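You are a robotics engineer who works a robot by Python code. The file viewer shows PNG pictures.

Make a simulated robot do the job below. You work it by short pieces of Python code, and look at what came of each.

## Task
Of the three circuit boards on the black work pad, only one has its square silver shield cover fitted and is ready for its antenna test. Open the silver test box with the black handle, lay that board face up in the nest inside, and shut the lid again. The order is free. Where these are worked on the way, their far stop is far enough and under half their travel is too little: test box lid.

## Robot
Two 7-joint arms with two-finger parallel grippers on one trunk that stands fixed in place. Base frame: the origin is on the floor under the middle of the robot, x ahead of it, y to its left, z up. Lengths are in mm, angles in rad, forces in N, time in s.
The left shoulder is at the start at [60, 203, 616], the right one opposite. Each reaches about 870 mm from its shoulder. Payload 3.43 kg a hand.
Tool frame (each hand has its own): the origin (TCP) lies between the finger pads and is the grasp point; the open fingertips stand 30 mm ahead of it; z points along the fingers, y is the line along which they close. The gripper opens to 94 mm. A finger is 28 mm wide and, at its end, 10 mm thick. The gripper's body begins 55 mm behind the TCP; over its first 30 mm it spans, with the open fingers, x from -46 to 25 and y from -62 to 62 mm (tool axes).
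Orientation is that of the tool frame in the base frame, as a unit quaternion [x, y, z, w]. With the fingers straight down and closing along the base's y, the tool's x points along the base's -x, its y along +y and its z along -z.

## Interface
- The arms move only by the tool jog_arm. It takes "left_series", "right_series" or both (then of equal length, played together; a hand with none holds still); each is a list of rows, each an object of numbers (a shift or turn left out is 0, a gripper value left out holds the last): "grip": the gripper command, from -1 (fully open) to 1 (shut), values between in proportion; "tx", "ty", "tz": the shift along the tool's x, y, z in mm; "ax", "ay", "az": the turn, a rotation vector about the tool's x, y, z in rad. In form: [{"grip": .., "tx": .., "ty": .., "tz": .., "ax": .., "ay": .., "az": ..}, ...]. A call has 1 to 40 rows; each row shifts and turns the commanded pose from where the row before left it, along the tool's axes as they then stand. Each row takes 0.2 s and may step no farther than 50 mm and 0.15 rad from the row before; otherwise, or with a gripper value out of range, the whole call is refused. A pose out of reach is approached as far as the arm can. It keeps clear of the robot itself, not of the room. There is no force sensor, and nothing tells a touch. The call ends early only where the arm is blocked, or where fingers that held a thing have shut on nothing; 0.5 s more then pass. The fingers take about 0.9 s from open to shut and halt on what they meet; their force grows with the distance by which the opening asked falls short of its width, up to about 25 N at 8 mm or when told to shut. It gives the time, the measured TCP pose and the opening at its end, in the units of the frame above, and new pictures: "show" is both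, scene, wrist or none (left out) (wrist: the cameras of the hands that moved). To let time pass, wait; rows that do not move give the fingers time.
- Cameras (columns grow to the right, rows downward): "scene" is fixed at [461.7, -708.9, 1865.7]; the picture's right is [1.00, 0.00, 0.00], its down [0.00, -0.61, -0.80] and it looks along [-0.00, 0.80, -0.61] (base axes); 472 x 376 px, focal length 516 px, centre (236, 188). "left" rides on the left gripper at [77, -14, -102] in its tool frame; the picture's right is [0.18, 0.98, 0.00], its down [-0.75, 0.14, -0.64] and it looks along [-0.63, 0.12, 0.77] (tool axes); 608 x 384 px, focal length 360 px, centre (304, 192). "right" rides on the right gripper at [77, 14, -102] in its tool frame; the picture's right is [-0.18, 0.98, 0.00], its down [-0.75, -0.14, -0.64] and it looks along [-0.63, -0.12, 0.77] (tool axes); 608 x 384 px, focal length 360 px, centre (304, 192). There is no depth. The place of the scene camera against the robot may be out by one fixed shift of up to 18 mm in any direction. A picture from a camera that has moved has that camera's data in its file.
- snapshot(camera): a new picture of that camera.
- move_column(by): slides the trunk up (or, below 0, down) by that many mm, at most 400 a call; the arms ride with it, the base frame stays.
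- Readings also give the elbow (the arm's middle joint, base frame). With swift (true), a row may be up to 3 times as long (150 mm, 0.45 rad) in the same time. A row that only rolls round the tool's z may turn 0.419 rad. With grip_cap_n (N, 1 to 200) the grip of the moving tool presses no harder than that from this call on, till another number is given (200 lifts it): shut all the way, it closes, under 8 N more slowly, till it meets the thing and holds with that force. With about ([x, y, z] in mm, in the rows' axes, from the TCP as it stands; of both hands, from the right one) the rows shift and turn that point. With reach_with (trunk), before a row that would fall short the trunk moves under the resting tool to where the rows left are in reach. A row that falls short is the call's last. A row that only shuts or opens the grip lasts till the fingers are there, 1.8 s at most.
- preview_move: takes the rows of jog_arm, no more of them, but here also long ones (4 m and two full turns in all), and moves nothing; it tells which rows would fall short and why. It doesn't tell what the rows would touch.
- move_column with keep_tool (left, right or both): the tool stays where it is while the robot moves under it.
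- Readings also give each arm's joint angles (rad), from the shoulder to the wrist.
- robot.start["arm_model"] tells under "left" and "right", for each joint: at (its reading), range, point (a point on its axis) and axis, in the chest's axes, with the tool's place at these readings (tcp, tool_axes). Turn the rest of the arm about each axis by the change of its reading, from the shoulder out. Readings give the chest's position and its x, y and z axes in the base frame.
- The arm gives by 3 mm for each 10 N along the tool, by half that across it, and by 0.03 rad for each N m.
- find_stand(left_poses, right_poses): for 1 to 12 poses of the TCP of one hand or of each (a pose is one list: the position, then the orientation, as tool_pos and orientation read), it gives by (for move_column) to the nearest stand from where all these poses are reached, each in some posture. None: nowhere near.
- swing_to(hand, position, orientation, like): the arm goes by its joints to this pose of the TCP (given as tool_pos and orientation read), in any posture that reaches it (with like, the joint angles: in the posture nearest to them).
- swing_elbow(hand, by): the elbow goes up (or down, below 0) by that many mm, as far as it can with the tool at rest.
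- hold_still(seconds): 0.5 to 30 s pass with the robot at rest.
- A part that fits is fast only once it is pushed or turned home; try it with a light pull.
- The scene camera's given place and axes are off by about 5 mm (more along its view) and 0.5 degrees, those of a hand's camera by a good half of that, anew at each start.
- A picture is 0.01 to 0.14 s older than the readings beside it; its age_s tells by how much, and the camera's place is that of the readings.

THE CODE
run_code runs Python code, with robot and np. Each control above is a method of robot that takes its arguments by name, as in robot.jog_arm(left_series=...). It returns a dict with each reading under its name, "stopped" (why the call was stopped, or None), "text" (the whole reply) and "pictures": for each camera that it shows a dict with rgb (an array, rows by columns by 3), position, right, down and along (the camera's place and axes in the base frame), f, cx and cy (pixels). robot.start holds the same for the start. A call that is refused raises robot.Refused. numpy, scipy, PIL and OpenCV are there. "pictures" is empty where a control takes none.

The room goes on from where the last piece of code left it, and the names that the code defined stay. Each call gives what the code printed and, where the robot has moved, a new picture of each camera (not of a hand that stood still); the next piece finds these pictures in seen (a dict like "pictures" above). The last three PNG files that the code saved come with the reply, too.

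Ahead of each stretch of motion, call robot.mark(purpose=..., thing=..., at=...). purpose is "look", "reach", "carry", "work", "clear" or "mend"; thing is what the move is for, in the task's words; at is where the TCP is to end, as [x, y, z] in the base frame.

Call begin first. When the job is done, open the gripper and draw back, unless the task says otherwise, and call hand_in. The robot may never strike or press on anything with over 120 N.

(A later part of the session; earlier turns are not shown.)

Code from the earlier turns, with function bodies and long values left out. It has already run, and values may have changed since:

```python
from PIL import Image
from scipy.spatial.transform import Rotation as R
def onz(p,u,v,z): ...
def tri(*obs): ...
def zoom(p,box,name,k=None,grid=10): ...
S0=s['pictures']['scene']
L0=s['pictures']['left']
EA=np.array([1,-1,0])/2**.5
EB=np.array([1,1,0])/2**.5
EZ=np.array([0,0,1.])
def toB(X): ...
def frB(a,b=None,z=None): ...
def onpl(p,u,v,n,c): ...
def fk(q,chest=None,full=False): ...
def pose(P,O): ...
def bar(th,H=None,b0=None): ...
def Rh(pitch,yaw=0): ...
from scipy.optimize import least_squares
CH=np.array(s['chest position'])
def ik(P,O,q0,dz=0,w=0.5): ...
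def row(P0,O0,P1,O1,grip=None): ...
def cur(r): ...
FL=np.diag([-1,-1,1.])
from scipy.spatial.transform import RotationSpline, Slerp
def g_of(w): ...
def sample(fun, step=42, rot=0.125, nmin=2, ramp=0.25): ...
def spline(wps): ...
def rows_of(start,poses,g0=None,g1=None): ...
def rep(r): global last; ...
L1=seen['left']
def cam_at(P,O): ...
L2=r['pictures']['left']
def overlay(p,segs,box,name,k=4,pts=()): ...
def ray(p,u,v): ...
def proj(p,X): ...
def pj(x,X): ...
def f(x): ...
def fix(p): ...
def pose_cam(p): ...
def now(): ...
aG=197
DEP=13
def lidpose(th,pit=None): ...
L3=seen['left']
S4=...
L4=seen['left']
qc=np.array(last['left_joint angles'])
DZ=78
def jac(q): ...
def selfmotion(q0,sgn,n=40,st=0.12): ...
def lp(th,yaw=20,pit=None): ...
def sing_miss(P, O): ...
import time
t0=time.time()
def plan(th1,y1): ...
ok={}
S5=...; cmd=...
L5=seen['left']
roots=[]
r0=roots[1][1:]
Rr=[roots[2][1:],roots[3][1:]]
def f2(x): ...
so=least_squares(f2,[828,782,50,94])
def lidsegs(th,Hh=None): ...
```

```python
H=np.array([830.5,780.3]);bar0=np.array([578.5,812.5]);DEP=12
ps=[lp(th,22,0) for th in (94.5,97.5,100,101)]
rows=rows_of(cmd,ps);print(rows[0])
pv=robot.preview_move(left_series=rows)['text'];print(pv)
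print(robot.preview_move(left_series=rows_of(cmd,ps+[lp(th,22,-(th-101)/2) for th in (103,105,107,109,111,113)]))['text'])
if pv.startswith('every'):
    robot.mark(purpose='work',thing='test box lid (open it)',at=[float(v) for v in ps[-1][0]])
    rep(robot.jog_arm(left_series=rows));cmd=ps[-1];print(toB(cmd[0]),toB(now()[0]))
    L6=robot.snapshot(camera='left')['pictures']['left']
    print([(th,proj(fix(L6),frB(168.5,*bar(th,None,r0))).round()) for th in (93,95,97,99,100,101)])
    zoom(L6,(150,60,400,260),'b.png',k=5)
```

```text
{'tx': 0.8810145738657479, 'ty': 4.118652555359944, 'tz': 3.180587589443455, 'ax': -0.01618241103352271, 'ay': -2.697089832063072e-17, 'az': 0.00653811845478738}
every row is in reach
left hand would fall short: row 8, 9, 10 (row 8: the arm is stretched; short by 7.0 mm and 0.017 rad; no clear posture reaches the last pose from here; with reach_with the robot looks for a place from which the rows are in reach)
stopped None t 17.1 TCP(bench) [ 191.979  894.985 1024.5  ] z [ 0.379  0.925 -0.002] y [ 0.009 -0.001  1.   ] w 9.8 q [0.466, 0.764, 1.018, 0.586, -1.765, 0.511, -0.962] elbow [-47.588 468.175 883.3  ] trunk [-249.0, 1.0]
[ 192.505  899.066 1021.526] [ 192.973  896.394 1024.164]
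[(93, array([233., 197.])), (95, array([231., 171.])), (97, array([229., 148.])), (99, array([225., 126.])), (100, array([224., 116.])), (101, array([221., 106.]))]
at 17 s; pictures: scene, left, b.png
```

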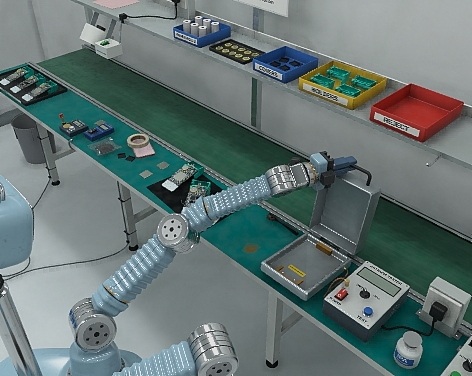

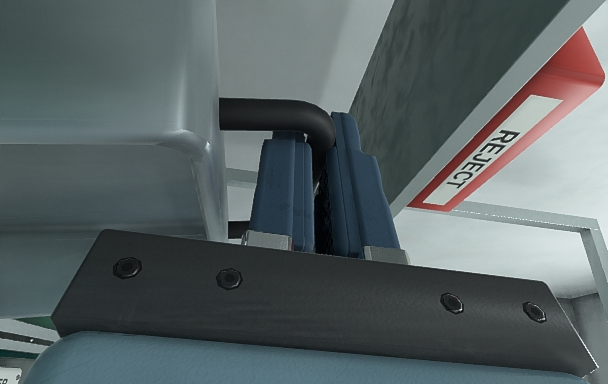

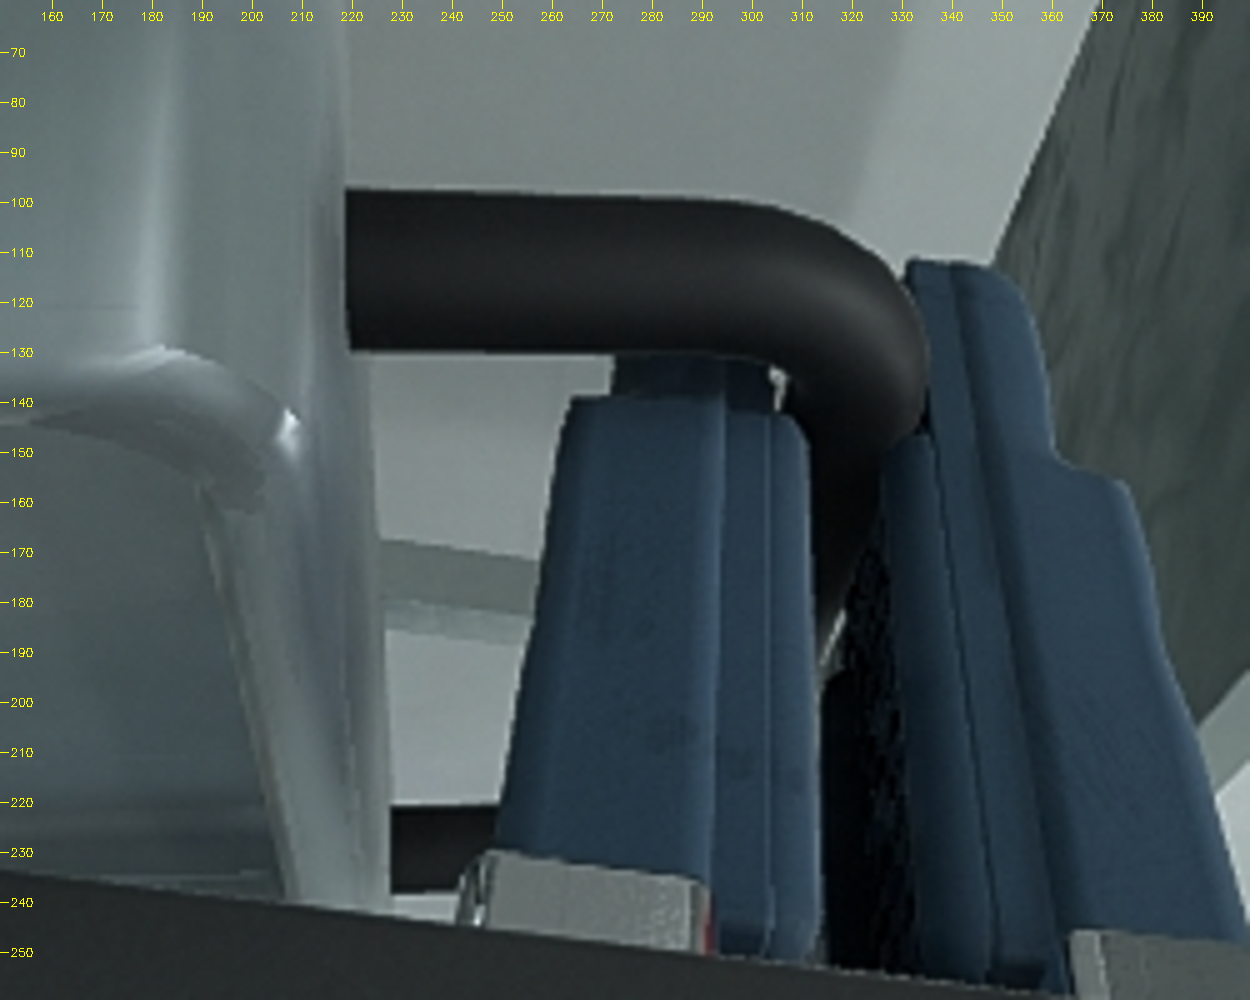

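```python
S6=robot.snapshot(camera='scene')['pictures']['scene']
box=(250,215,365,315)
ims=[]
for p in (S0,S4,S5,S6):
    overlay(p,[[(133,823,781),(133,613,781),(301,613,781),(301,823,781)],[(133,613,751),(301,613,751),(301,823,751)]],box,'t.png',k=6);ims.append(np.array(Image.open('t.png')))
Image.fromarray(np.vstack([np.hstack(ims[:2]),np.hstack(ims[2:])])).save('t.png')
```

```text
at 17 s; pictures: t.png
```

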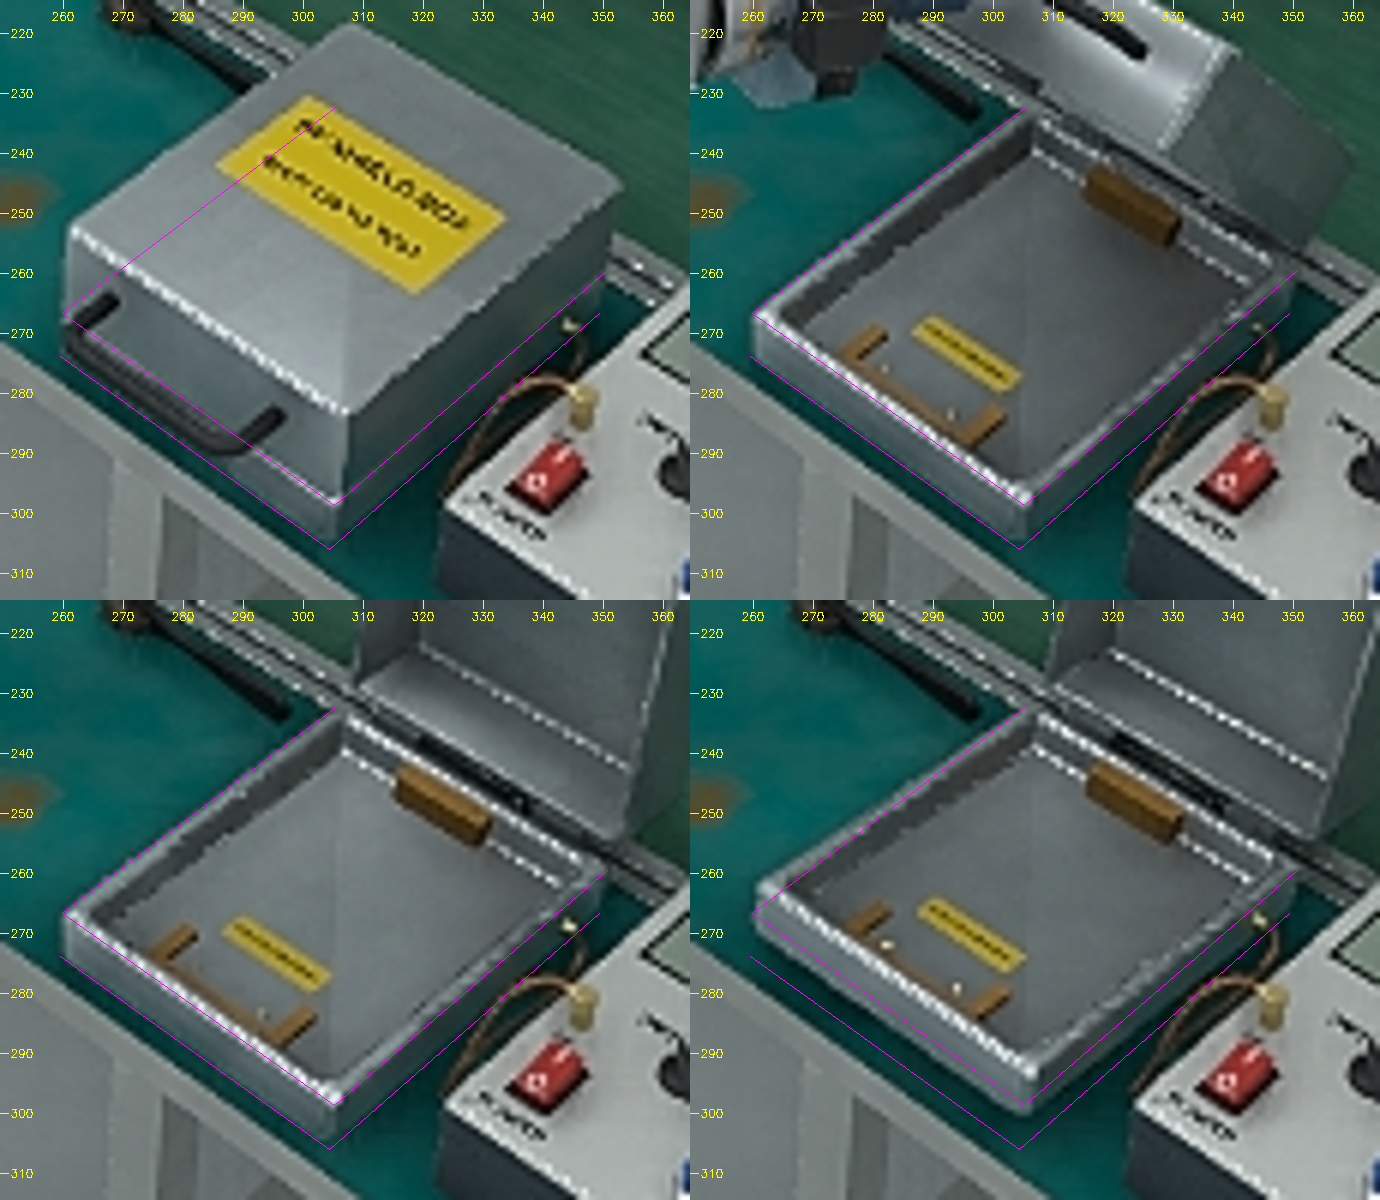

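```python
ps=[lp(th,22,0) for th in (100.2,98.7,97.2,96,95.2,94.7)]
rows=rows_of(cmd,ps)
robot.mark(purpose='mend',thing='test box lid (ease back to its stop so the box stands flat)',at=[float(v) for v in ps[-1][0]])
rep(robot.jog_arm(left_series=rows));cmd=ps[-1];print(toB(cmd[0]),toB(now()[0]))
L7=robot.snapshot(camera='left')['pictures']['left'];S7=robot.snapshot(camera='scene')['pictures']['scene']
print([(th,proj(fix(L7),frB(168.5,*bar(th,None,r0))).round()) for th in (92,93,94,95,96)])
ims=[]
for p in (S5,S7):
    overlay(p,[[(133,823,781),(133,613,781),(301,613,781),(301,823,781)],[(133,613,751),(301,613,751),(301,823,751)]],box,'t.png',k=6);ims.append(np.array(Image.open('t.png')))
Image.fromarray(np.hstack(ims)).save('t.png')
```

```text
stopped None t 18.7 TCP(bench) [ 191.979  873.065 1031.1  ] z [ 0.372  0.928 -0.   ] y [ 0.008 -0.003  1.   ] w 9.8 q [0.534, 0.66, 0.972, 0.794, -1.859, 0.531, -0.724] elbow [-69.933 456.862 905.7  ] trunk [-249.0, 1.0]
[ 192.505  872.114 1028.814] [ 192.464  874.892 1030.794]
[(92, array([222., 140.])), (93, array([222., 129.])), (94, array([222., 119.])), (95, array([221., 109.])), (96, array([220.,  99.]))]
at 19 s; pictures: scene, left, t.png
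```

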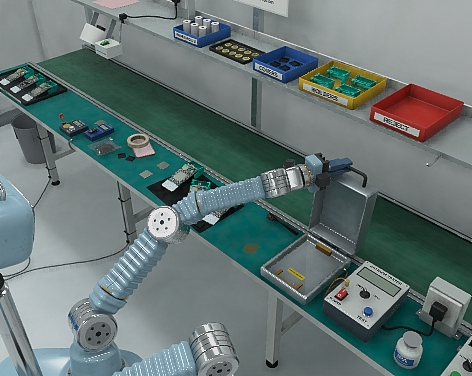

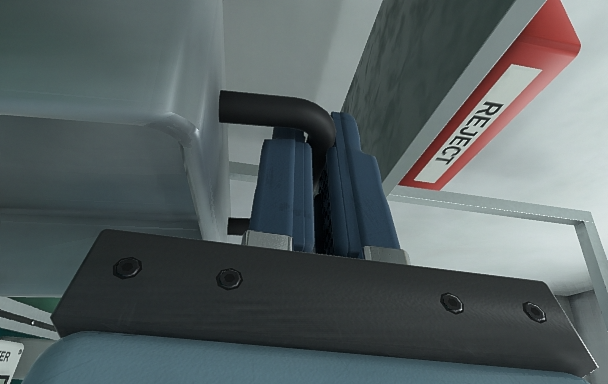

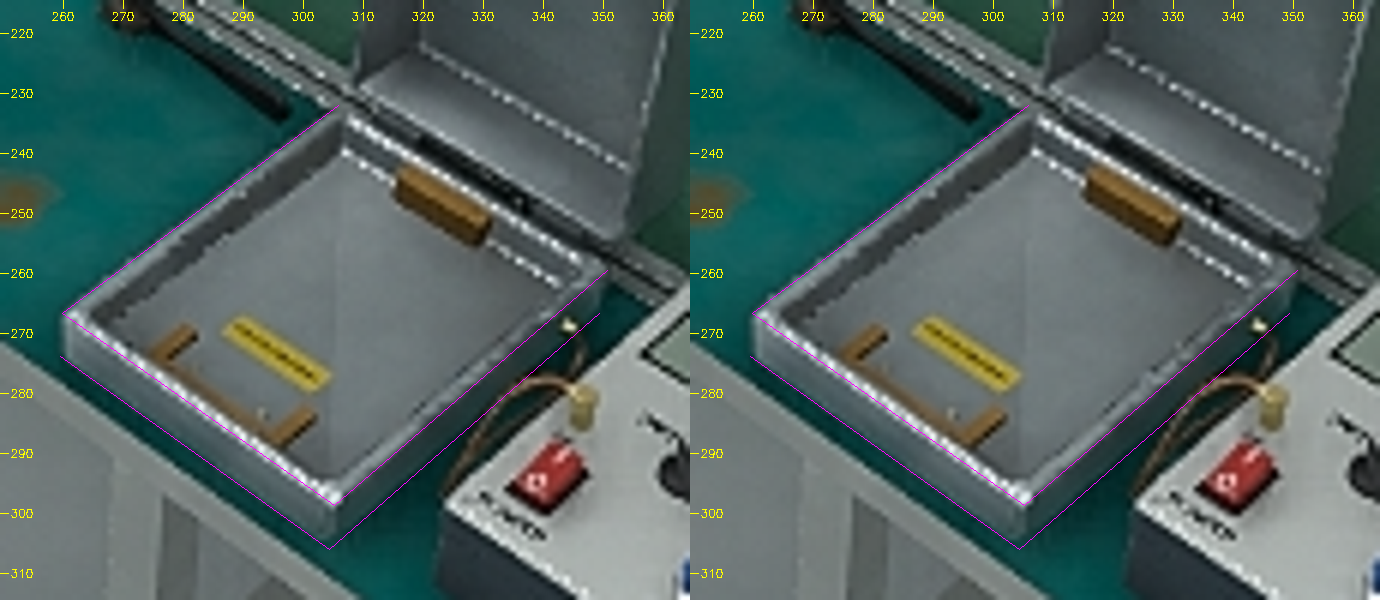

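```python
Gopen=now();Gopen_cmd=cmd
for nm,a,b in [('white near R',(530,152),(171.3,191.5)),('white near L',(592,123.5),(160.7,184.3)),('white far R',(539.5,175.5),(178,185.7)),('white far L',(601,148.5),(167,178.7)),('holder back R',(576,252),(202.5,166.7)),('shield nR',(560,185),(179,180.5)),('shield nL',(596,169),(172.5,176.3)),('shield fR',(570,209),(186.5,175.5)),('conn',(578,225),(191.3,170.6))]:
    X,e=tri((fix(L1),*a),(S0,*b));print(nm,toB(X),np.round(e,1))
for nm,q,z in [('U left tip',(281.5,269.5),768),('U right tip',(301.5,283),768),('U right corner',(295.5,288),768),('blk L',(315,246),778),('blk R',(329,253.5),778)]:
    print(nm,toB(onz(S7,*q,z)))
def Rb(pitch,head=0):
    # fingers close across the board; camera on the far/top side; head = board axis, + to the left of bench depth
    p=np.radians(pitch);z=EB*np.cos(p)-EZ*np.sin(p);x=EB*np.sin(p)+EZ*np.cos(p)
    return R.from_rotvec([0,0,np.radians(head)]).as_matrix()@np.stack([x,np.cross(z,x),z],1)
Ob=Rb(60,8);Pb=frB(-385,735,860)
W1=(cmd[0]-55*cmd[1][:,2]+2*EZ,cmd[1])
sl=Slerp([0,1],R.from_matrix([cmd[1],Ob]));print(R.from_matrix(cmd[1].T@Ob).magnitude())
nest=[(180,630,768),(255,630,768),(185,805,775),(250,805,775)]
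for fr in (0.4,0.5,0.6,0.7,0.8):
  for Pl in [(120,730,940),(80,730,930),(140,720,900),(30,735,920)]:
    O=sl(fr).as_matrix();c=cam_at(frB(Pl),O)
    print(fr,Pl,toB(c['position']).round(),[proj(c,frB(x)).round().tolist() for x in nest],int(np.linalg.norm(frB(Pl)-205*O[:,2]-[60,202,694])))
```

```text
white near R [-346.728  671.707  757.712] [2. 2.]
white near L [-402.437  668.831  760.586] [2.4 2.4]
white far R [-346.813  702.538  765.193] [3.2 3.2]
white far L [-403.386  698.817  767.893] [3.5 3.5]
holder back R [-352.854  825.853  783.745] [2.6 2.6]
shield nR [-359.784  718.919  772.922] [3. 3.]
shield nL [-393.601  716.87   774.029] [3.7 3.7]
shield fR [-360.955  755.552  776.529] [2.1 2.1]
conn [-362.893  780.316  783.007] [3.5 3.5]
U left tip [176.447 658.863 768.   ]
U right tip [250.6   659.678 768.   ]
U right corner [250.649 633.355 768.   ]
blk L [189.602 796.614 778.   ]
blk R [238.985 800.825 778.   ]
1.637833824999823
0.4 (120, 730, 940) [  16.  689. 1004.] [[70.0, 328.0], [157.0, 334.0], [184.0, 105.0], [232.0, 145.0]] 528
0.4 (80, 730, 930) [-24. 689. 994.] [[130.0, 336.0], [198.0, 340.0], [224.0, 131.0], [262.0, 165.0]] 512
0.4 (140, 720, 900) [ 36. 679. 964.] [[83.0, 329.0], [178.0, 336.0], [210.0, 76.0], [258.0, 125.0]] 502
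0.4 (30, 735, 920) [-74. 694. 984.] [[184.0, 349.0], [236.0, 351.0], [261.0, 163.0], [291.0, 189.0]] 502
0.5 (120, 730, 940) [  25.  698. 1021.] [[120.0, 314.0], [200.0, 323.0], [220.0, 105.0], [269.0, 142.0]] 550
0.5 (80, 730, 930) [ -15.  698. 1011.] [[174.0, 323.0], [239.0, 330.0], [260.0, 129.0], [300.0, 160.0]] 534
0.5 (140, 720, 900) [ 45. 688. 981.] [[127.0, 315.0], [216.0, 325.0], [240.0, 76.0], [292.0, 122.0]] 524
0.5 (30, 735, 920) [ -65.  703. 1001.] [[225.0, 338.0], [277.0, 342.0], [298.0, 159.0], [331.0, 184.0]] 523
0.6 (120, 730, 940) [  37.  707. 1036.] [[165.0, 302.0], [240.0, 314.0], [254.0, 104.0], [306.0, 138.0]] 573
0.6 (80, 730, 930) [  -3.  707. 1026.] [[214.0, 313.0], [278.0, 322.0], [294.0, 126.0], [338.0, 155.0]] 557
0.6 (140, 720, 900) [ 57. 697. 996.] [[166.0, 305.0], [252.0, 317.0], [269.0, 75.0], [325.0, 118.0]] 547
0.6 (30, 735, 920) [ -53.  712. 1016.] [[263.0, 329.0], [317.0, 336.0], [335.0, 154.0], [371.0, 179.0]] 545
0.7 (120, 730, 940) [  51.  716. 1048.] [[206.0, 293.0], [279.0, 306.0], [288.0, 101.0], [342.0, 132.0]] 596
0.7 (80, 730, 930) [  11.  716. 1038.] [[252.0, 305.0], [317.0, 317.0], [329.0, 121.0], [377.0, 149.0]] 578
0.7 (140, 720, 900) [  71.  706. 1008.] [[202.0, 296.0], [287.0, 311.0], [298.0, 72.0], [359.0, 111.0]] 569
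0.7 (30, 735, 920) [ -39.  721. 1028.] [[301.0, 323.0], [357.0, 332.0], [372.0, 148.0], [414.0, 173.0]] 566
0.8 (120, 730, 940) [  67.  726. 1057.] [[244.0, 286.0], [316.0, 301.0], [321.0, 96.0], [379.0, 126.0]] 617
0.8 (80, 730, 930) [  27.  726. 1047.] [[288.0, 299.0], [355.0, 313.0], [364.0, 115.0], [418.0, 142.0]] 599
0.8 (140, 720, 900) [  87.  716. 1017.] [[237.0, 289.0], [321.0, 306.0], [327.0, 67.0], [394.0, 104.0]] 591
0.8 (30, 735, 920) [ -23.  731. 1037.] [[338.0, 318.0], [398.0, 330.0], [411.0, 141.0], [459.0, 165.0]] 585
at 19 s; pictures: none, as the robot has not moved
```

```python
Olook=sl(0.75).as_matrix();Plook=frB(110,640,915)
c=cam_at(Plook,Olook);print(toB(c['position']).round(),[proj(c,frB(x)).round().tolist() for x in nest])
W1=(cmd[0]-50*cmd[1][:,2]+2*EZ,cmd[1]);W2=(cmd[0]-95*cmd[1][:,2]-3*EZ,sl(0.06).as_matrix())
ps=sample(spline([cmd,W1,W2,(Plook,Olook)]))
rows=rows_of(cmd,ps)
for r_,p_ in zip(rows,ps):
    r_['grip']=g_of(23) if toB(p_[0])[1]>800 else g_of(84)
    print(toB(p_[0]).round(),round(r_['grip'],2))
rows=[dict(grip=g_of(23))]+rows
ps2=sample(spline([(Plook,Olook),(frB(-378,700,870),Rb(60,3))]))
pv=robot.preview_move(left_series=rows+rows_of(ps[-1],ps2))['text'];print(pv)
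if pv.startswith('every'):
    robot.mark(purpose='clear',thing='test box lid',at=[float(v) for v in Plook])
    rep(robot.jog_arm(left_series=rows));cmd=ps[-1];print(toB(cmd[0]),toB(now()[0]))
```

```text
[  49.  631. 1028.] [[284.0, 198.0], [353.0, 223.0], [367.0, -1.0], [419.0, 40.0]]
[ 191.  867. 1029.] 0.51
[ 185.  854. 1030.] 0.51
[ 176.  831. 1031.] 0.51
[ 163.  799. 1028.] -0.79
[ 153.  774. 1024.] -0.79
[ 147.  758. 1018.] -0.79
[ 142.  741. 1011.] -0.79
[ 136.  726. 1002.] -0.79
[131. 710. 992.] -0.79
[126. 695. 980.] -0.79
[121. 680. 966.] -0.79
[117. 666. 950.] -0.79
[114. 654. 935.] -0.79
[112. 646. 924.] -0.79
[110. 642. 917.] -0.79
[110. 640. 915.] -0.79
every row is in reach
stopped None t 23.3 TCP(bench) [110.45  639.225 915.4  ] z [ 0.174  0.626 -0.76 ] y [0.903 0.205 0.376] w 84.3 q [1.237, 0.023, 1.349, 1.525, -0.803, 1.073, -1.822] elbow [-158.25   300.096 1016.   ] trunk [-249.0, 1.0]
[110. 640. 915.] [110.281 638.836 915.33 ]
at 23 s; pictures: scene, left
```

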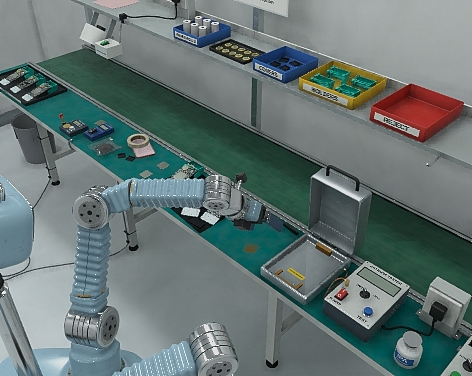

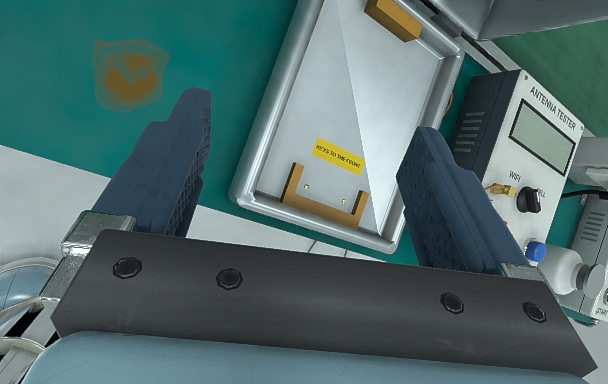

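```python
def avg(cam,n=4):
    ps_=[robot.snapshot(camera=cam)['pictures'][cam] for _ in range(n)]
    p=dict(ps_[-1]);p['rgb']=np.mean([q['rgb'] for q in ps_],0).round().astype(np.uint8);return p
L8=avg('left');S8=avg('scene')
zoom(L8,(265,125,390,245),'a.png',k=9,grid=5)
zoom(L8,(345,0,475,85),'b.png',k=9,grid=5)
zoom(S8,(255,225,355,310),'c.png',k=12,grid=5)
```

```text
at 23 s; pictures: a.png, b.png, c.png
```

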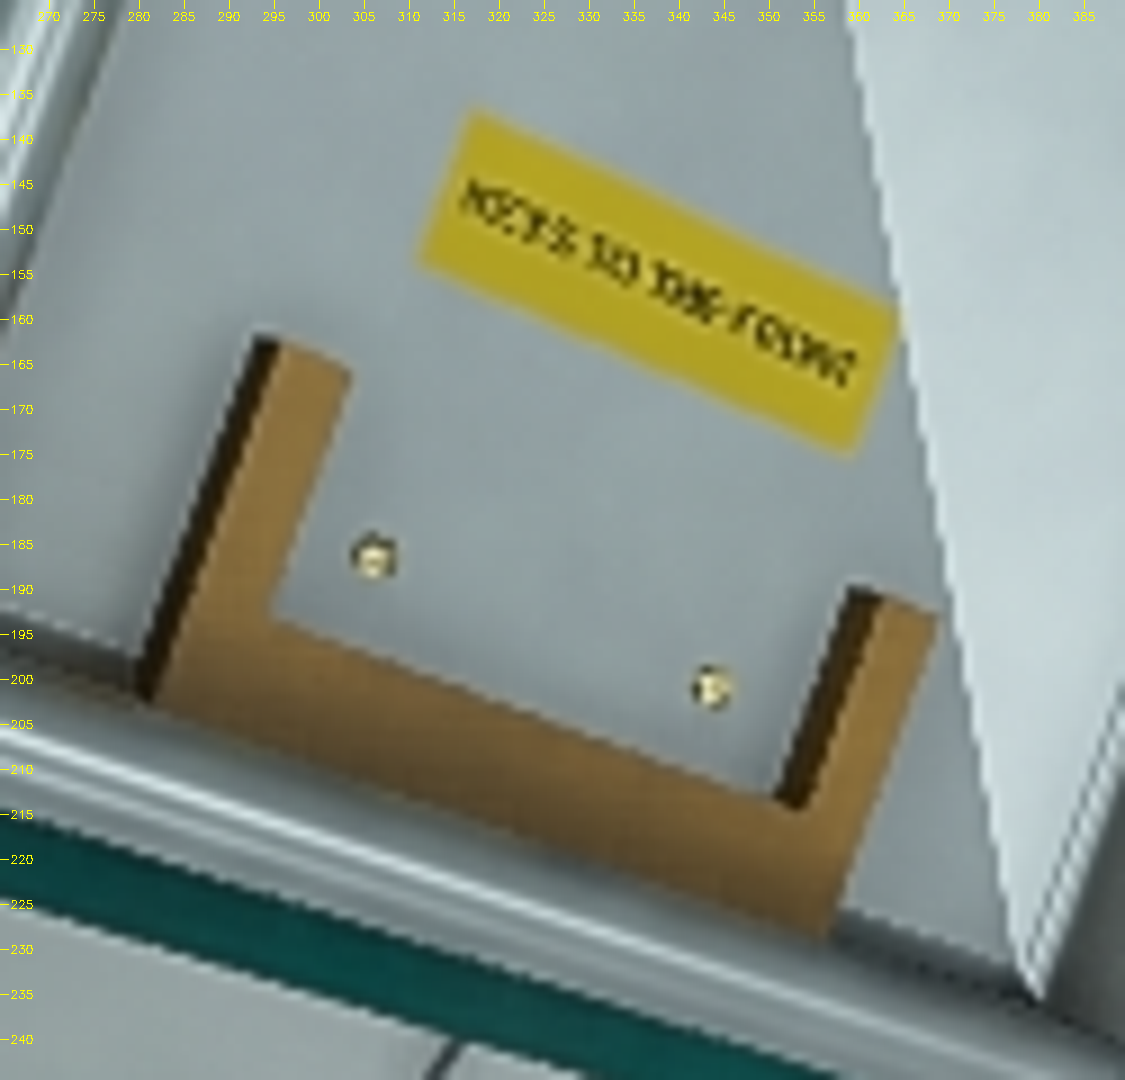

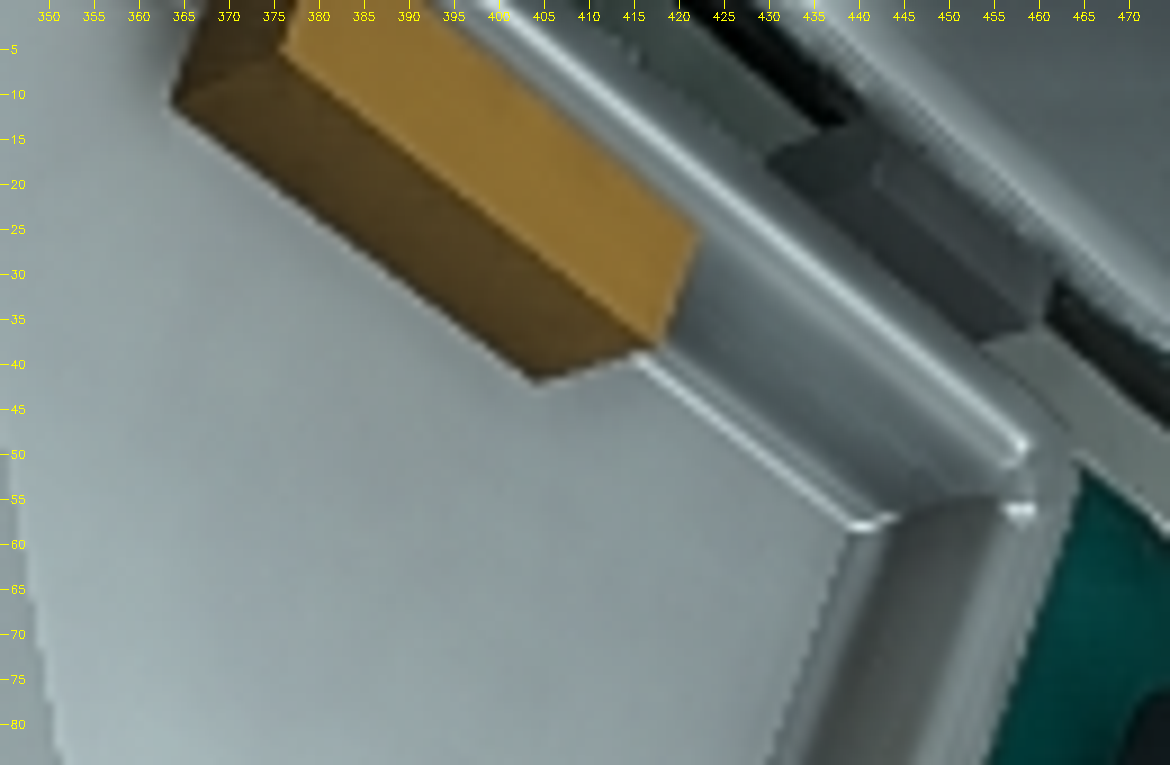

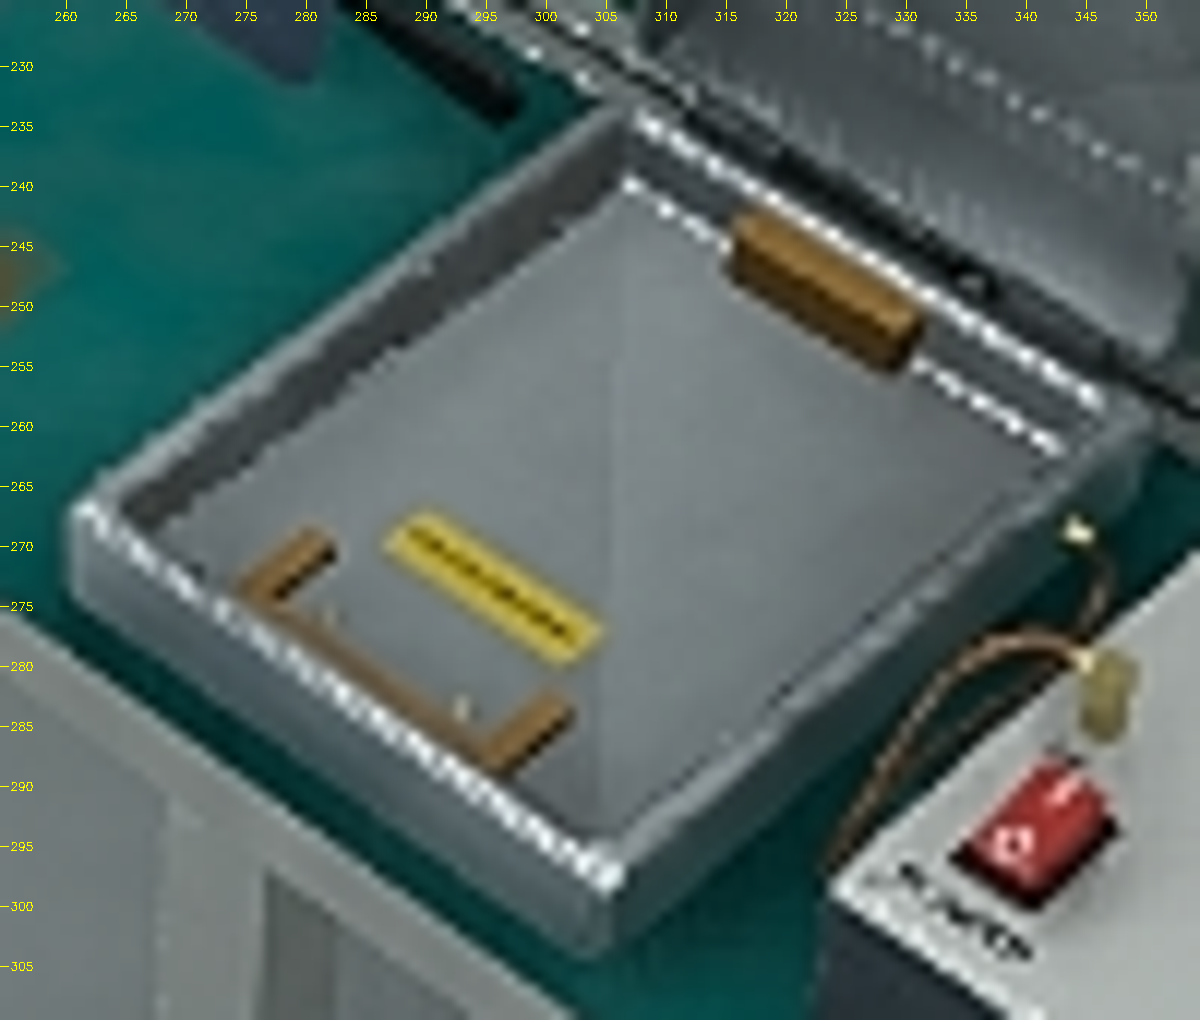

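```python
F8=fix(L8)
NF=dict(labBL=((317,136),(290.5,266.8)),labBR=((365,159.3),(305,277)),labFR=((359.2,175.6),(301.5,280.2)),labFL=((310.4,153.8),(286.3,269.7)),
 pinL=((306,186.3),(281.8,275.6)),pinR=((343.7,200.8),(293,283.5)),ULout=((295.8,162),(280.7,268.3)),URin=((362.2,190.2),(300.5,281.7)),
 blkFRtop=((418,38.3),(329.2,253)),blkFRbot=((404.3,42.3),(328.8,256.3)),blkFLtop=((375.5,5.3),(315,244.3)),blkFLbot=((363.3,11),(314.7,247.5)),blkBRtop=((422.3,25),(332,250.3)))
for k,(a,b) in NF.items():
    X,e=tri((F8,*a),(S8,*b));print(k,toB(X),np.round(e,1))
zf=758
for k,q,z in [('URin bot',(358.8,189.5),zf),('URin corner bot',(350.3,213.3),zf),('ULout bot',(293,161.7),zf),('URin top',(362.2,190.2),zf+7),('URin corner top',(353.8,214.6),zf+7),('URout top',(369,193),zf+7),('ULin top',(303.8,165.6),zf+7),('ULin corner top',(294.3,193),zf+7),('ULout top',(295.8,162),zf+7),('blk',(404.3,42.3),zf),('blk',(363.3,11),zf)]:
    print(k,toB(onz(F8,*q,z)))
Bc=[(-403,671,759),(-347,673,759),(-353,828,783),(-410,826,783)]
for Pl,pit in [((-378,700,870),60),((-378,680,890),60),((-378,670,900),55),((-378,690,880),60)]:
    c=cam_at(frB(Pl),Rb(pit,3));print(Pl,toB(c['position']).round(),[proj(c,frB(x)).round().tolist() for x in Bc])
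```

```text
labBL [186.4   686.96  765.676] [0.5 0.5]
labBR [241.449 686.68  764.952] [0.2 0.2]
labFR [241.849 670.813 764.223] [0. 0.]
labFL [185.604 670.27  765.824] [0.4 0.4]
pinL [191.879 643.54  766.034] [0.6 0.6]
pinR [233.692 643.711 765.467] [0.6 0.6]
ULout [173.247 658.938 770.611] [0.1 0.1]
URin [246.482 659.357 770.056] [0.5 0.5]
blkFRtop [239.698 800.377 780.926] [0. 0.]
blkFRbot [239.154 800.832 765.446] [1. 1.]
blkFLtop [187.172 799.38  781.82 ] [0.2 0.2]
blkFLbot [186.791 799.668 767.131] [0.6 0.6]
blkBRtop [239.302 813.464 781.681] [1. 1.]
URin bot [251.468 659.643 758.   ]
URin corner bot [251.404 635.904 758.   ]
ULout bot [177.031 659.753 758.   ]
URin top [250.068 659.504 765.   ]
URin corner top [250.336 635.757 765.   ]
URout top [258.642 659.562 765.   ]
ULin top [184.218 659.485 765.   ]
ULin corner top [184.546 635.386 765.   ]
ULout top [176.108 659.657 765.   ]
blk [244.054 804.498 758.   ]
blk [191.43  804.841 758.   ]
(-378, 700, 870) [-393.  715.  997.] [[241.0, 188.0], [324.0, 201.0], [382.0, -64.0], [279.0, -91.0]]
(-378, 680, 890) [-393.  695. 1017.] [[249.0, 156.0], [326.0, 169.0], [380.0, -83.0], [285.0, -108.0]]
(-378, 670, 900) [-392.  674. 1028.] [[250.0, 158.0], [324.0, 171.0], [369.0, -62.0], [284.0, -83.0]]
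(-378, 690, 880) [-393.  705. 1007.] [[245.0, 171.0], [325.0, 184.0], [381.0, -74.0], [282.0, -100.0]]
at 23 s; pictures: none, as the robot has not moved
```

```python
Pv=frB(-377,727,893);Ov=Rb(58,3)
c=cam_at(Pv,Ov);print([proj(c,frB(x)).round().tolist() for x in Bc])
c0=now()
ps=sample(spline([c0,(Pv,Ov)]),step=46)
rows=rows_of(c0,ps)
pv=robot.preview_move(left_series=rows)['text'];print(len(rows),pv)
if pv.startswith('every'):
    robot.mark(purpose='reach',thing='circuit board with the silver shield cover',at=[float(v) for v in Pv])
    rep(robot.jog_arm(left_series=rows));cmd=ps[-1];print(toB(cmd[0]),toB(now()[0]))
    L9=avg('left');zoom(L9,(190,0,450,270),'a.png',k=4)
```

```text
[[235.0, 225.0], [309.0, 235.0], [356.0, 10.0], [266.0, -11.0]]
15 left hand would fall short: row 14, 15 (row 14: joint 7 at its end (1 is at the shoulder); short by 14.0 mm and 0.017 rad; another posture of the arm reaches the last pose; with reach_with the robot looks for a place from which the rows are in reach)
at 23 s; pictures: scene
```

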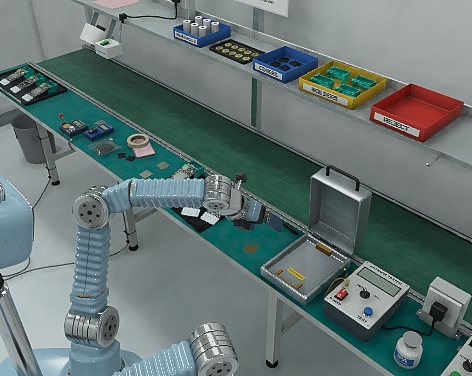

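```python
qc=np.array(last['left_joint angles'])
for nm,P_,O_ in [('board top',frB(-380,755,790),Rb(60,3)),('nest top',frB(217,720,795),Rb(60,0))]:
    q,e=ik(P_,O_,[1.2,0.4,0.5,1.2,-0.3,1.2,-2.8],78);print(nm,q,e)
    for sg in (1,-1):
        for q2 in selfmotion(q,sg,24)[::4]:
            print('   ',q2,toB(fk(q2,CH+[0,0,DZ],True)[2][3]).round())
for pit in (60,65,70):
    Of=Rb(pit,3)@FL;On=Rb(pit,0)@FL
    Pg=frB(-380,755,790);Pv=Pg-130*Of[:,2]
    a=sample(spline([c0,(Pv,Of)]),step=46,rot=0.145,ramp=0.15)
    rest=[(Pg,Of),(Pg+70*EZ,Of),(frB(-200,720,865),Of),(frB(0,710,865),On),(frB(217,715,860),On),(frB(217,720,795),On)]
    print(pit,len(a),robot.preview_move(left_series=rows_of(c0,a+rest))['text'])
    for Pl in [toB(Pv),(-376,660,850),(-376,640,870),(-376,620,880)]:
        c=cam_at(frB(Pl),Of);print('  ',np.round(Pl),toB(c['position']).round(),[proj(c,frB(x)).round().tolist() for x in Bc])
```

```text
board top [ 1.892  0.932  2.103  1.068 -1.565  1.555 -3.002] 1.5728808678907378
nest top [ 0.196  0.584  0.422  1.075 -1.013  1.297 -2.12 ] 0.002441682248919661
    [ 0.242  0.597  0.512  1.075 -1.067  1.324 -2.103] [-35. 426. 932.]
    [ 0.406  0.677  0.867  1.075 -1.295  1.449 -2.051] [-47. 450. 909.]
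    [ 0.515  0.802  1.205  1.075 -1.546  1.604 -2.028] [-51. 474. 876.]
    [ 0.558  0.958  1.516  1.075 -1.824  1.774 -2.047] [-44. 494. 838.]
    [ 0.542  1.12   1.798  1.075 -2.127  1.936 -2.12 ] [-25. 505. 798.]
    [ 0.148  0.573  0.332  1.075 -0.96   1.271 -2.137] [-28. 415. 941.]
    [-0.052  0.557 -0.028  1.075 -0.746  1.183 -2.219] [-10. 394. 953.]
    [-0.247  0.579 -0.382  1.075 -0.519  1.115 -2.321] [ 11. 374. 960.]
    [-0.416  0.638 -0.721  1.075 -0.266  1.069 -2.448] [ 36. 355. 962.]
    [-0.54   0.734 -1.037  1.075  0.022  1.052 -2.599] [ 65. 338. 956.]
    [-0.612  0.858 -1.326  1.075  0.334  1.078 -2.763] [ 97. 324. 941.]
60 23 every row is in reach
   [-377.  690.  903.] [-356.  573.  952.] [[396.0, -116.0], [275.0, -150.0], [252.0, 98.0], [321.0, 110.0]]
   [-376  660  850] [-356.  543.  900.] [[369.0, 22.0], [254.0, -4.0], [242.0, 171.0], [308.0, 181.0]]
   [-376  640  870] [-356.  523.  920.] [[356.0, 21.0], [256.0, -1.0], [244.0, 159.0], [305.0, 169.0]]
   [-376  620  880] [-356.  503.  930.] [[346.0, 33.0], [255.0, 14.0], [244.0, 158.0], [301.0, 167.0]]
65 23 every row is in reach
   [-377.  700.  908.] [-357.  588.  967.] [[393.0, -119.0], [276.0, -151.0], [251.0, 105.0], [320.0, 117.0]]
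   [-376  660  850] [-356.  548.  910.] [[364.0, 36.0], [253.0, 12.0], [239.0, 189.0], [305.0, 199.0]]
   [-376  640  870] [-356.  528.  930.] [[351.0, 38.0], [254.0, 18.0], [241.0, 178.0], [302.0, 188.0]]
   [-376  620  880] [-356.  508.  940.] [[341.0, 51.0], [254.0, 33.0], [241.0, 178.0], [299.0, 187.0]]
70 23 left hand would fall short: row 22, 23, 25 (row 22: the arm is stretched; short by 6.0 mm and 0.035 rad; another posture of the arm reaches the last pose; with reach_with the robot looks for a place from which the rows are in reach)
   [-378.  711.  912.] [-358.  604.  981.] [[390.0, -119.0], [277.0, -151.0], [250.0, 111.0], [319.0, 124.0]]
   [-376  660  850] [-356.  554.  919.] [[359.0, 50.0], [252.0, 27.0], [236.0, 208.0], [303.0, 217.0]]
   [-376  640  870] [-356.  534.  939.] [[347.0, 55.0], [253.0, 35.0], [238.0, 198.0], [299.0, 207.0]]
   [-376  620  880] [-356.  514.  949.] [[337.0, 69.0], [252.0, 52.0], [238.0, 198.0], [296.0, 207.0]]
at 23 s; pictures: scene
```

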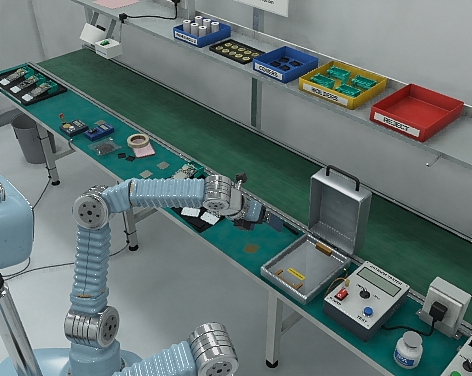

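```python
def Rf(pit,head):return Rb(pit,head)@FL
Pv=frB(-374,655,858);Ov=Rf(65,3)
c0=now()
ps=sample(spline([c0,(Pv,Ov)]),step=46,rot=0.146,ramp=0.13)
rows=rows_of(c0,ps)
print([toB(P+30*O[:,2])[2].round() for P,O in ps][::3],[toB(cam_at(P,O)['position']).round() for P,O in ps][::4])
pv=robot.preview_move(left_series=rows)['text'];print(len(rows),pv)
if pv.startswith('every'):
    robot.mark(purpose='reach',thing='circuit board with the silver shield cover',at=[float(v) for v in Pv])
    rep(robot.jog_arm(left_series=rows));cmd=ps[-1];print(toB(cmd[0]),toB(now()[0]))
    L9=avg('left');zoom(L9,(190,0,420,240),'a.png',k=5,grid=10)
```

```text
[np.float64(892.0), np.float64(885.0), np.float64(877.0), np.float64(867.0), np.float64(858.0), np.float64(848.0), np.float64(839.0), np.float64(831.0)] [array([  44.,  629., 1027.]), array([ -54.,  608., 1001.]), array([-151.,  578.,  969.]), array([-228.,  551.,  942.]), array([-289.,  537.,  924.]), array([-344.,  540.,  918.])]
23 every row is in reach
stopped None t 28.4 TCP(bench) [-375.12   655.417  857.8  ] z [-0.021  0.424 -0.905] y [-0.999 -0.05  -0.001] w 84.3 q [1.662, 0.002, 0.337, 1.215, 0.138, 1.203, -0.545] elbow [-201.808  300.096 1004.7  ] trunk [-249.0, 1.0]
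[-374.  655.  858.] [-375.247  654.509  856.413]
at 28 s; pictures: scene, left, a.png
```

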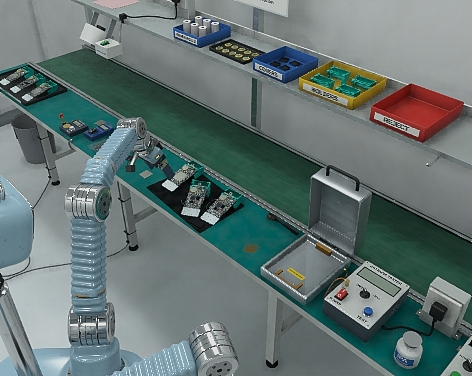

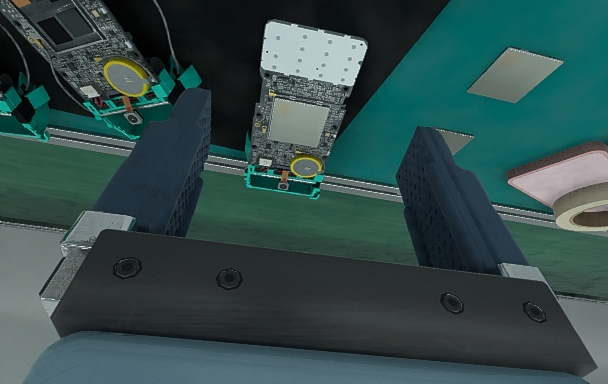

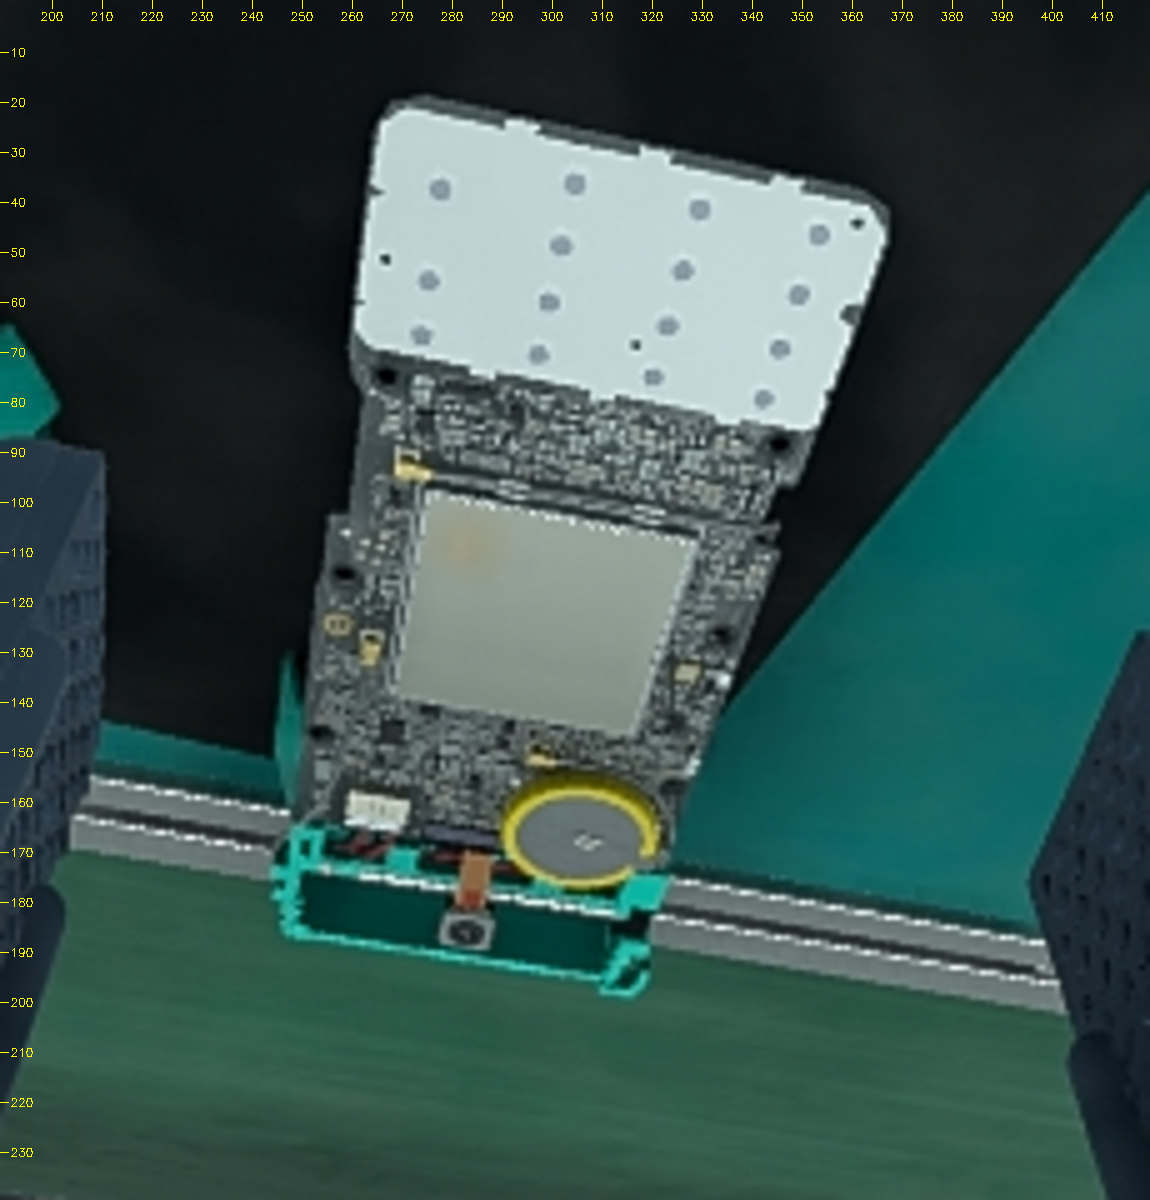

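```python
F9=fix(L9);F1=fix(L1);F0=fix(L0)
BF=dict(d1=((277.6,37.4),(540.6,156.3)),d2=((304.6,36.3),(554.4,146.3)),d3=((329.6,41.3),(569.6,139)),d4=((353.5,46.5),(585,131.6)),
 e1=((273.8,66.6),(547.4,169.7)),e2=((297.3,70.4),(561.6,163)),e4=((342.3,79.3),(591.7,149.4)),
 h1=((266.8,74.8),(545.7,176)),h2=((345.6,88.3),(597.7,152)),h3=((258.4,114.3),(554.3,199.3)),h4=((253.6,146),(563.3,220.2)),
 sh1=((275,97.5),(559.7,184.4)),sh2=((329.2,107.3),(595.8,168.3)),sh3=((269,139),(569.8,209.6)),conn=((265,161.5),(578,225.8)),cam=((283,185.6),(603.5,235)),hold=((246.5,186.8),(576,253)))
BX={}
for k,(a,b) in BF.items():
    X,e=tri((F9,*a),(F1,*b));BX[k]=toB(X);print(k,toB(X),np.round(e,1))
A=np.array([BX[k] for k in ['d1','d2','d3','d4','e1','e2','e4','h1','h2','h3','h4']])
co=np.linalg.lstsq(np.c_[A[:,:2],np.ones(len(A))],A[:,2],rcond=None)[0];print(co)
nn=frB(-co[0],-co[1],1)
for k,q in dict(R1=(264.5,30),R2=(259.8,70),R3=(255.2,103),R4=(252.3,120),R5=(248,162),L1=(367,46),L2=(349.5,95),L3=(345.5,109),L4=(335,140),L5=(325,166),F1=(275,18.7),F2=(360,36.7)).items():
    print(k,toB(onpl(F9,*q,nn,co[2])))
# pad / mat heights
for k,o in dict(padcorner=((F1,308,201),(S8,200,232.3)),cover1=((F9,508,46.5),(S8,162,169)),cover2=((F9,564,61),(S8,156,165)),cover3=((F9,467,91),(S8,169,164.3))).items():
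    X,e=tri(*o);print(k,toB(X),np.round(e,1))
zoom(L9,(0,0,230,160),'b.png',k=5)
```

```text
d1 [-356.648  692.819  746.55 ] [0.8 0.8]
d2 [-372.041  690.369  743.633] [0.7 0.7]
d3 [-387.752  692.494  740.645] [0.6 0.6]
d4 [-404.407  696.973  735.276] [0.6 0.6]
e1 [-357.379  709.391  752.79 ] [1. 1.]
e2 [-372.319  711.022  750.303] [0.9 0.9]
e4 [-403.759  716.969  743.797] [0.9 0.9]
h1 [-353.967  716.674  753.584] [1.1 1.1]
h2 [-407.566  721.532  746.422] [1. 1.]
h3 [-352.559  745.224  763.755] [1.1 1.1]
h4 [-352.758  774.689  771.645] [1.1 1.1]
sh1 [-361.429  726.064  762.938] [0.6 0.6]
sh2 [-399.277  732.506  756.172] [0.9 0.9]
sh3 [-362.845  765.58   768.603] [1.4 1.4]
conn [-363.343  786.117  776.877] [1. 1.]
cam [-381.421  804.113  786.37 ] [0.9 0.9]
hold [-352.546  828.908  781.041] [1. 1.]
[  0.216   0.298 617.594]
R1 [-348.396  689.591  747.87 ]
R2 [-349.211  713.976  754.966]
R3 [-349.534  737.765  761.989]
R4 [-349.361  751.61   766.155]
R5 [-351.049  791.657  777.732]
L1 [-411.89   694.513  735.606]
L2 [-412.628  729.309  745.822]
L3 [-413.617  740.808  749.037]
L4 [-414.752  769.469  757.338]
L5 [-414.822  797.538  765.693]
F1 [-353.153  683.017  744.881]
F2 [-405.312  689.205  735.446]
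padcorner [-120.713  603.451  753.602] [3.3 3.3]
cover1 [-505.241  719.452  726.061] [34.5 34.5]
cover2 [-434.804  641.423  827.527] [34.7 34.7]
cover3 [-574.52   823.686  658.046] [27.8 27.8]
at 28 s; pictures: b.png
```

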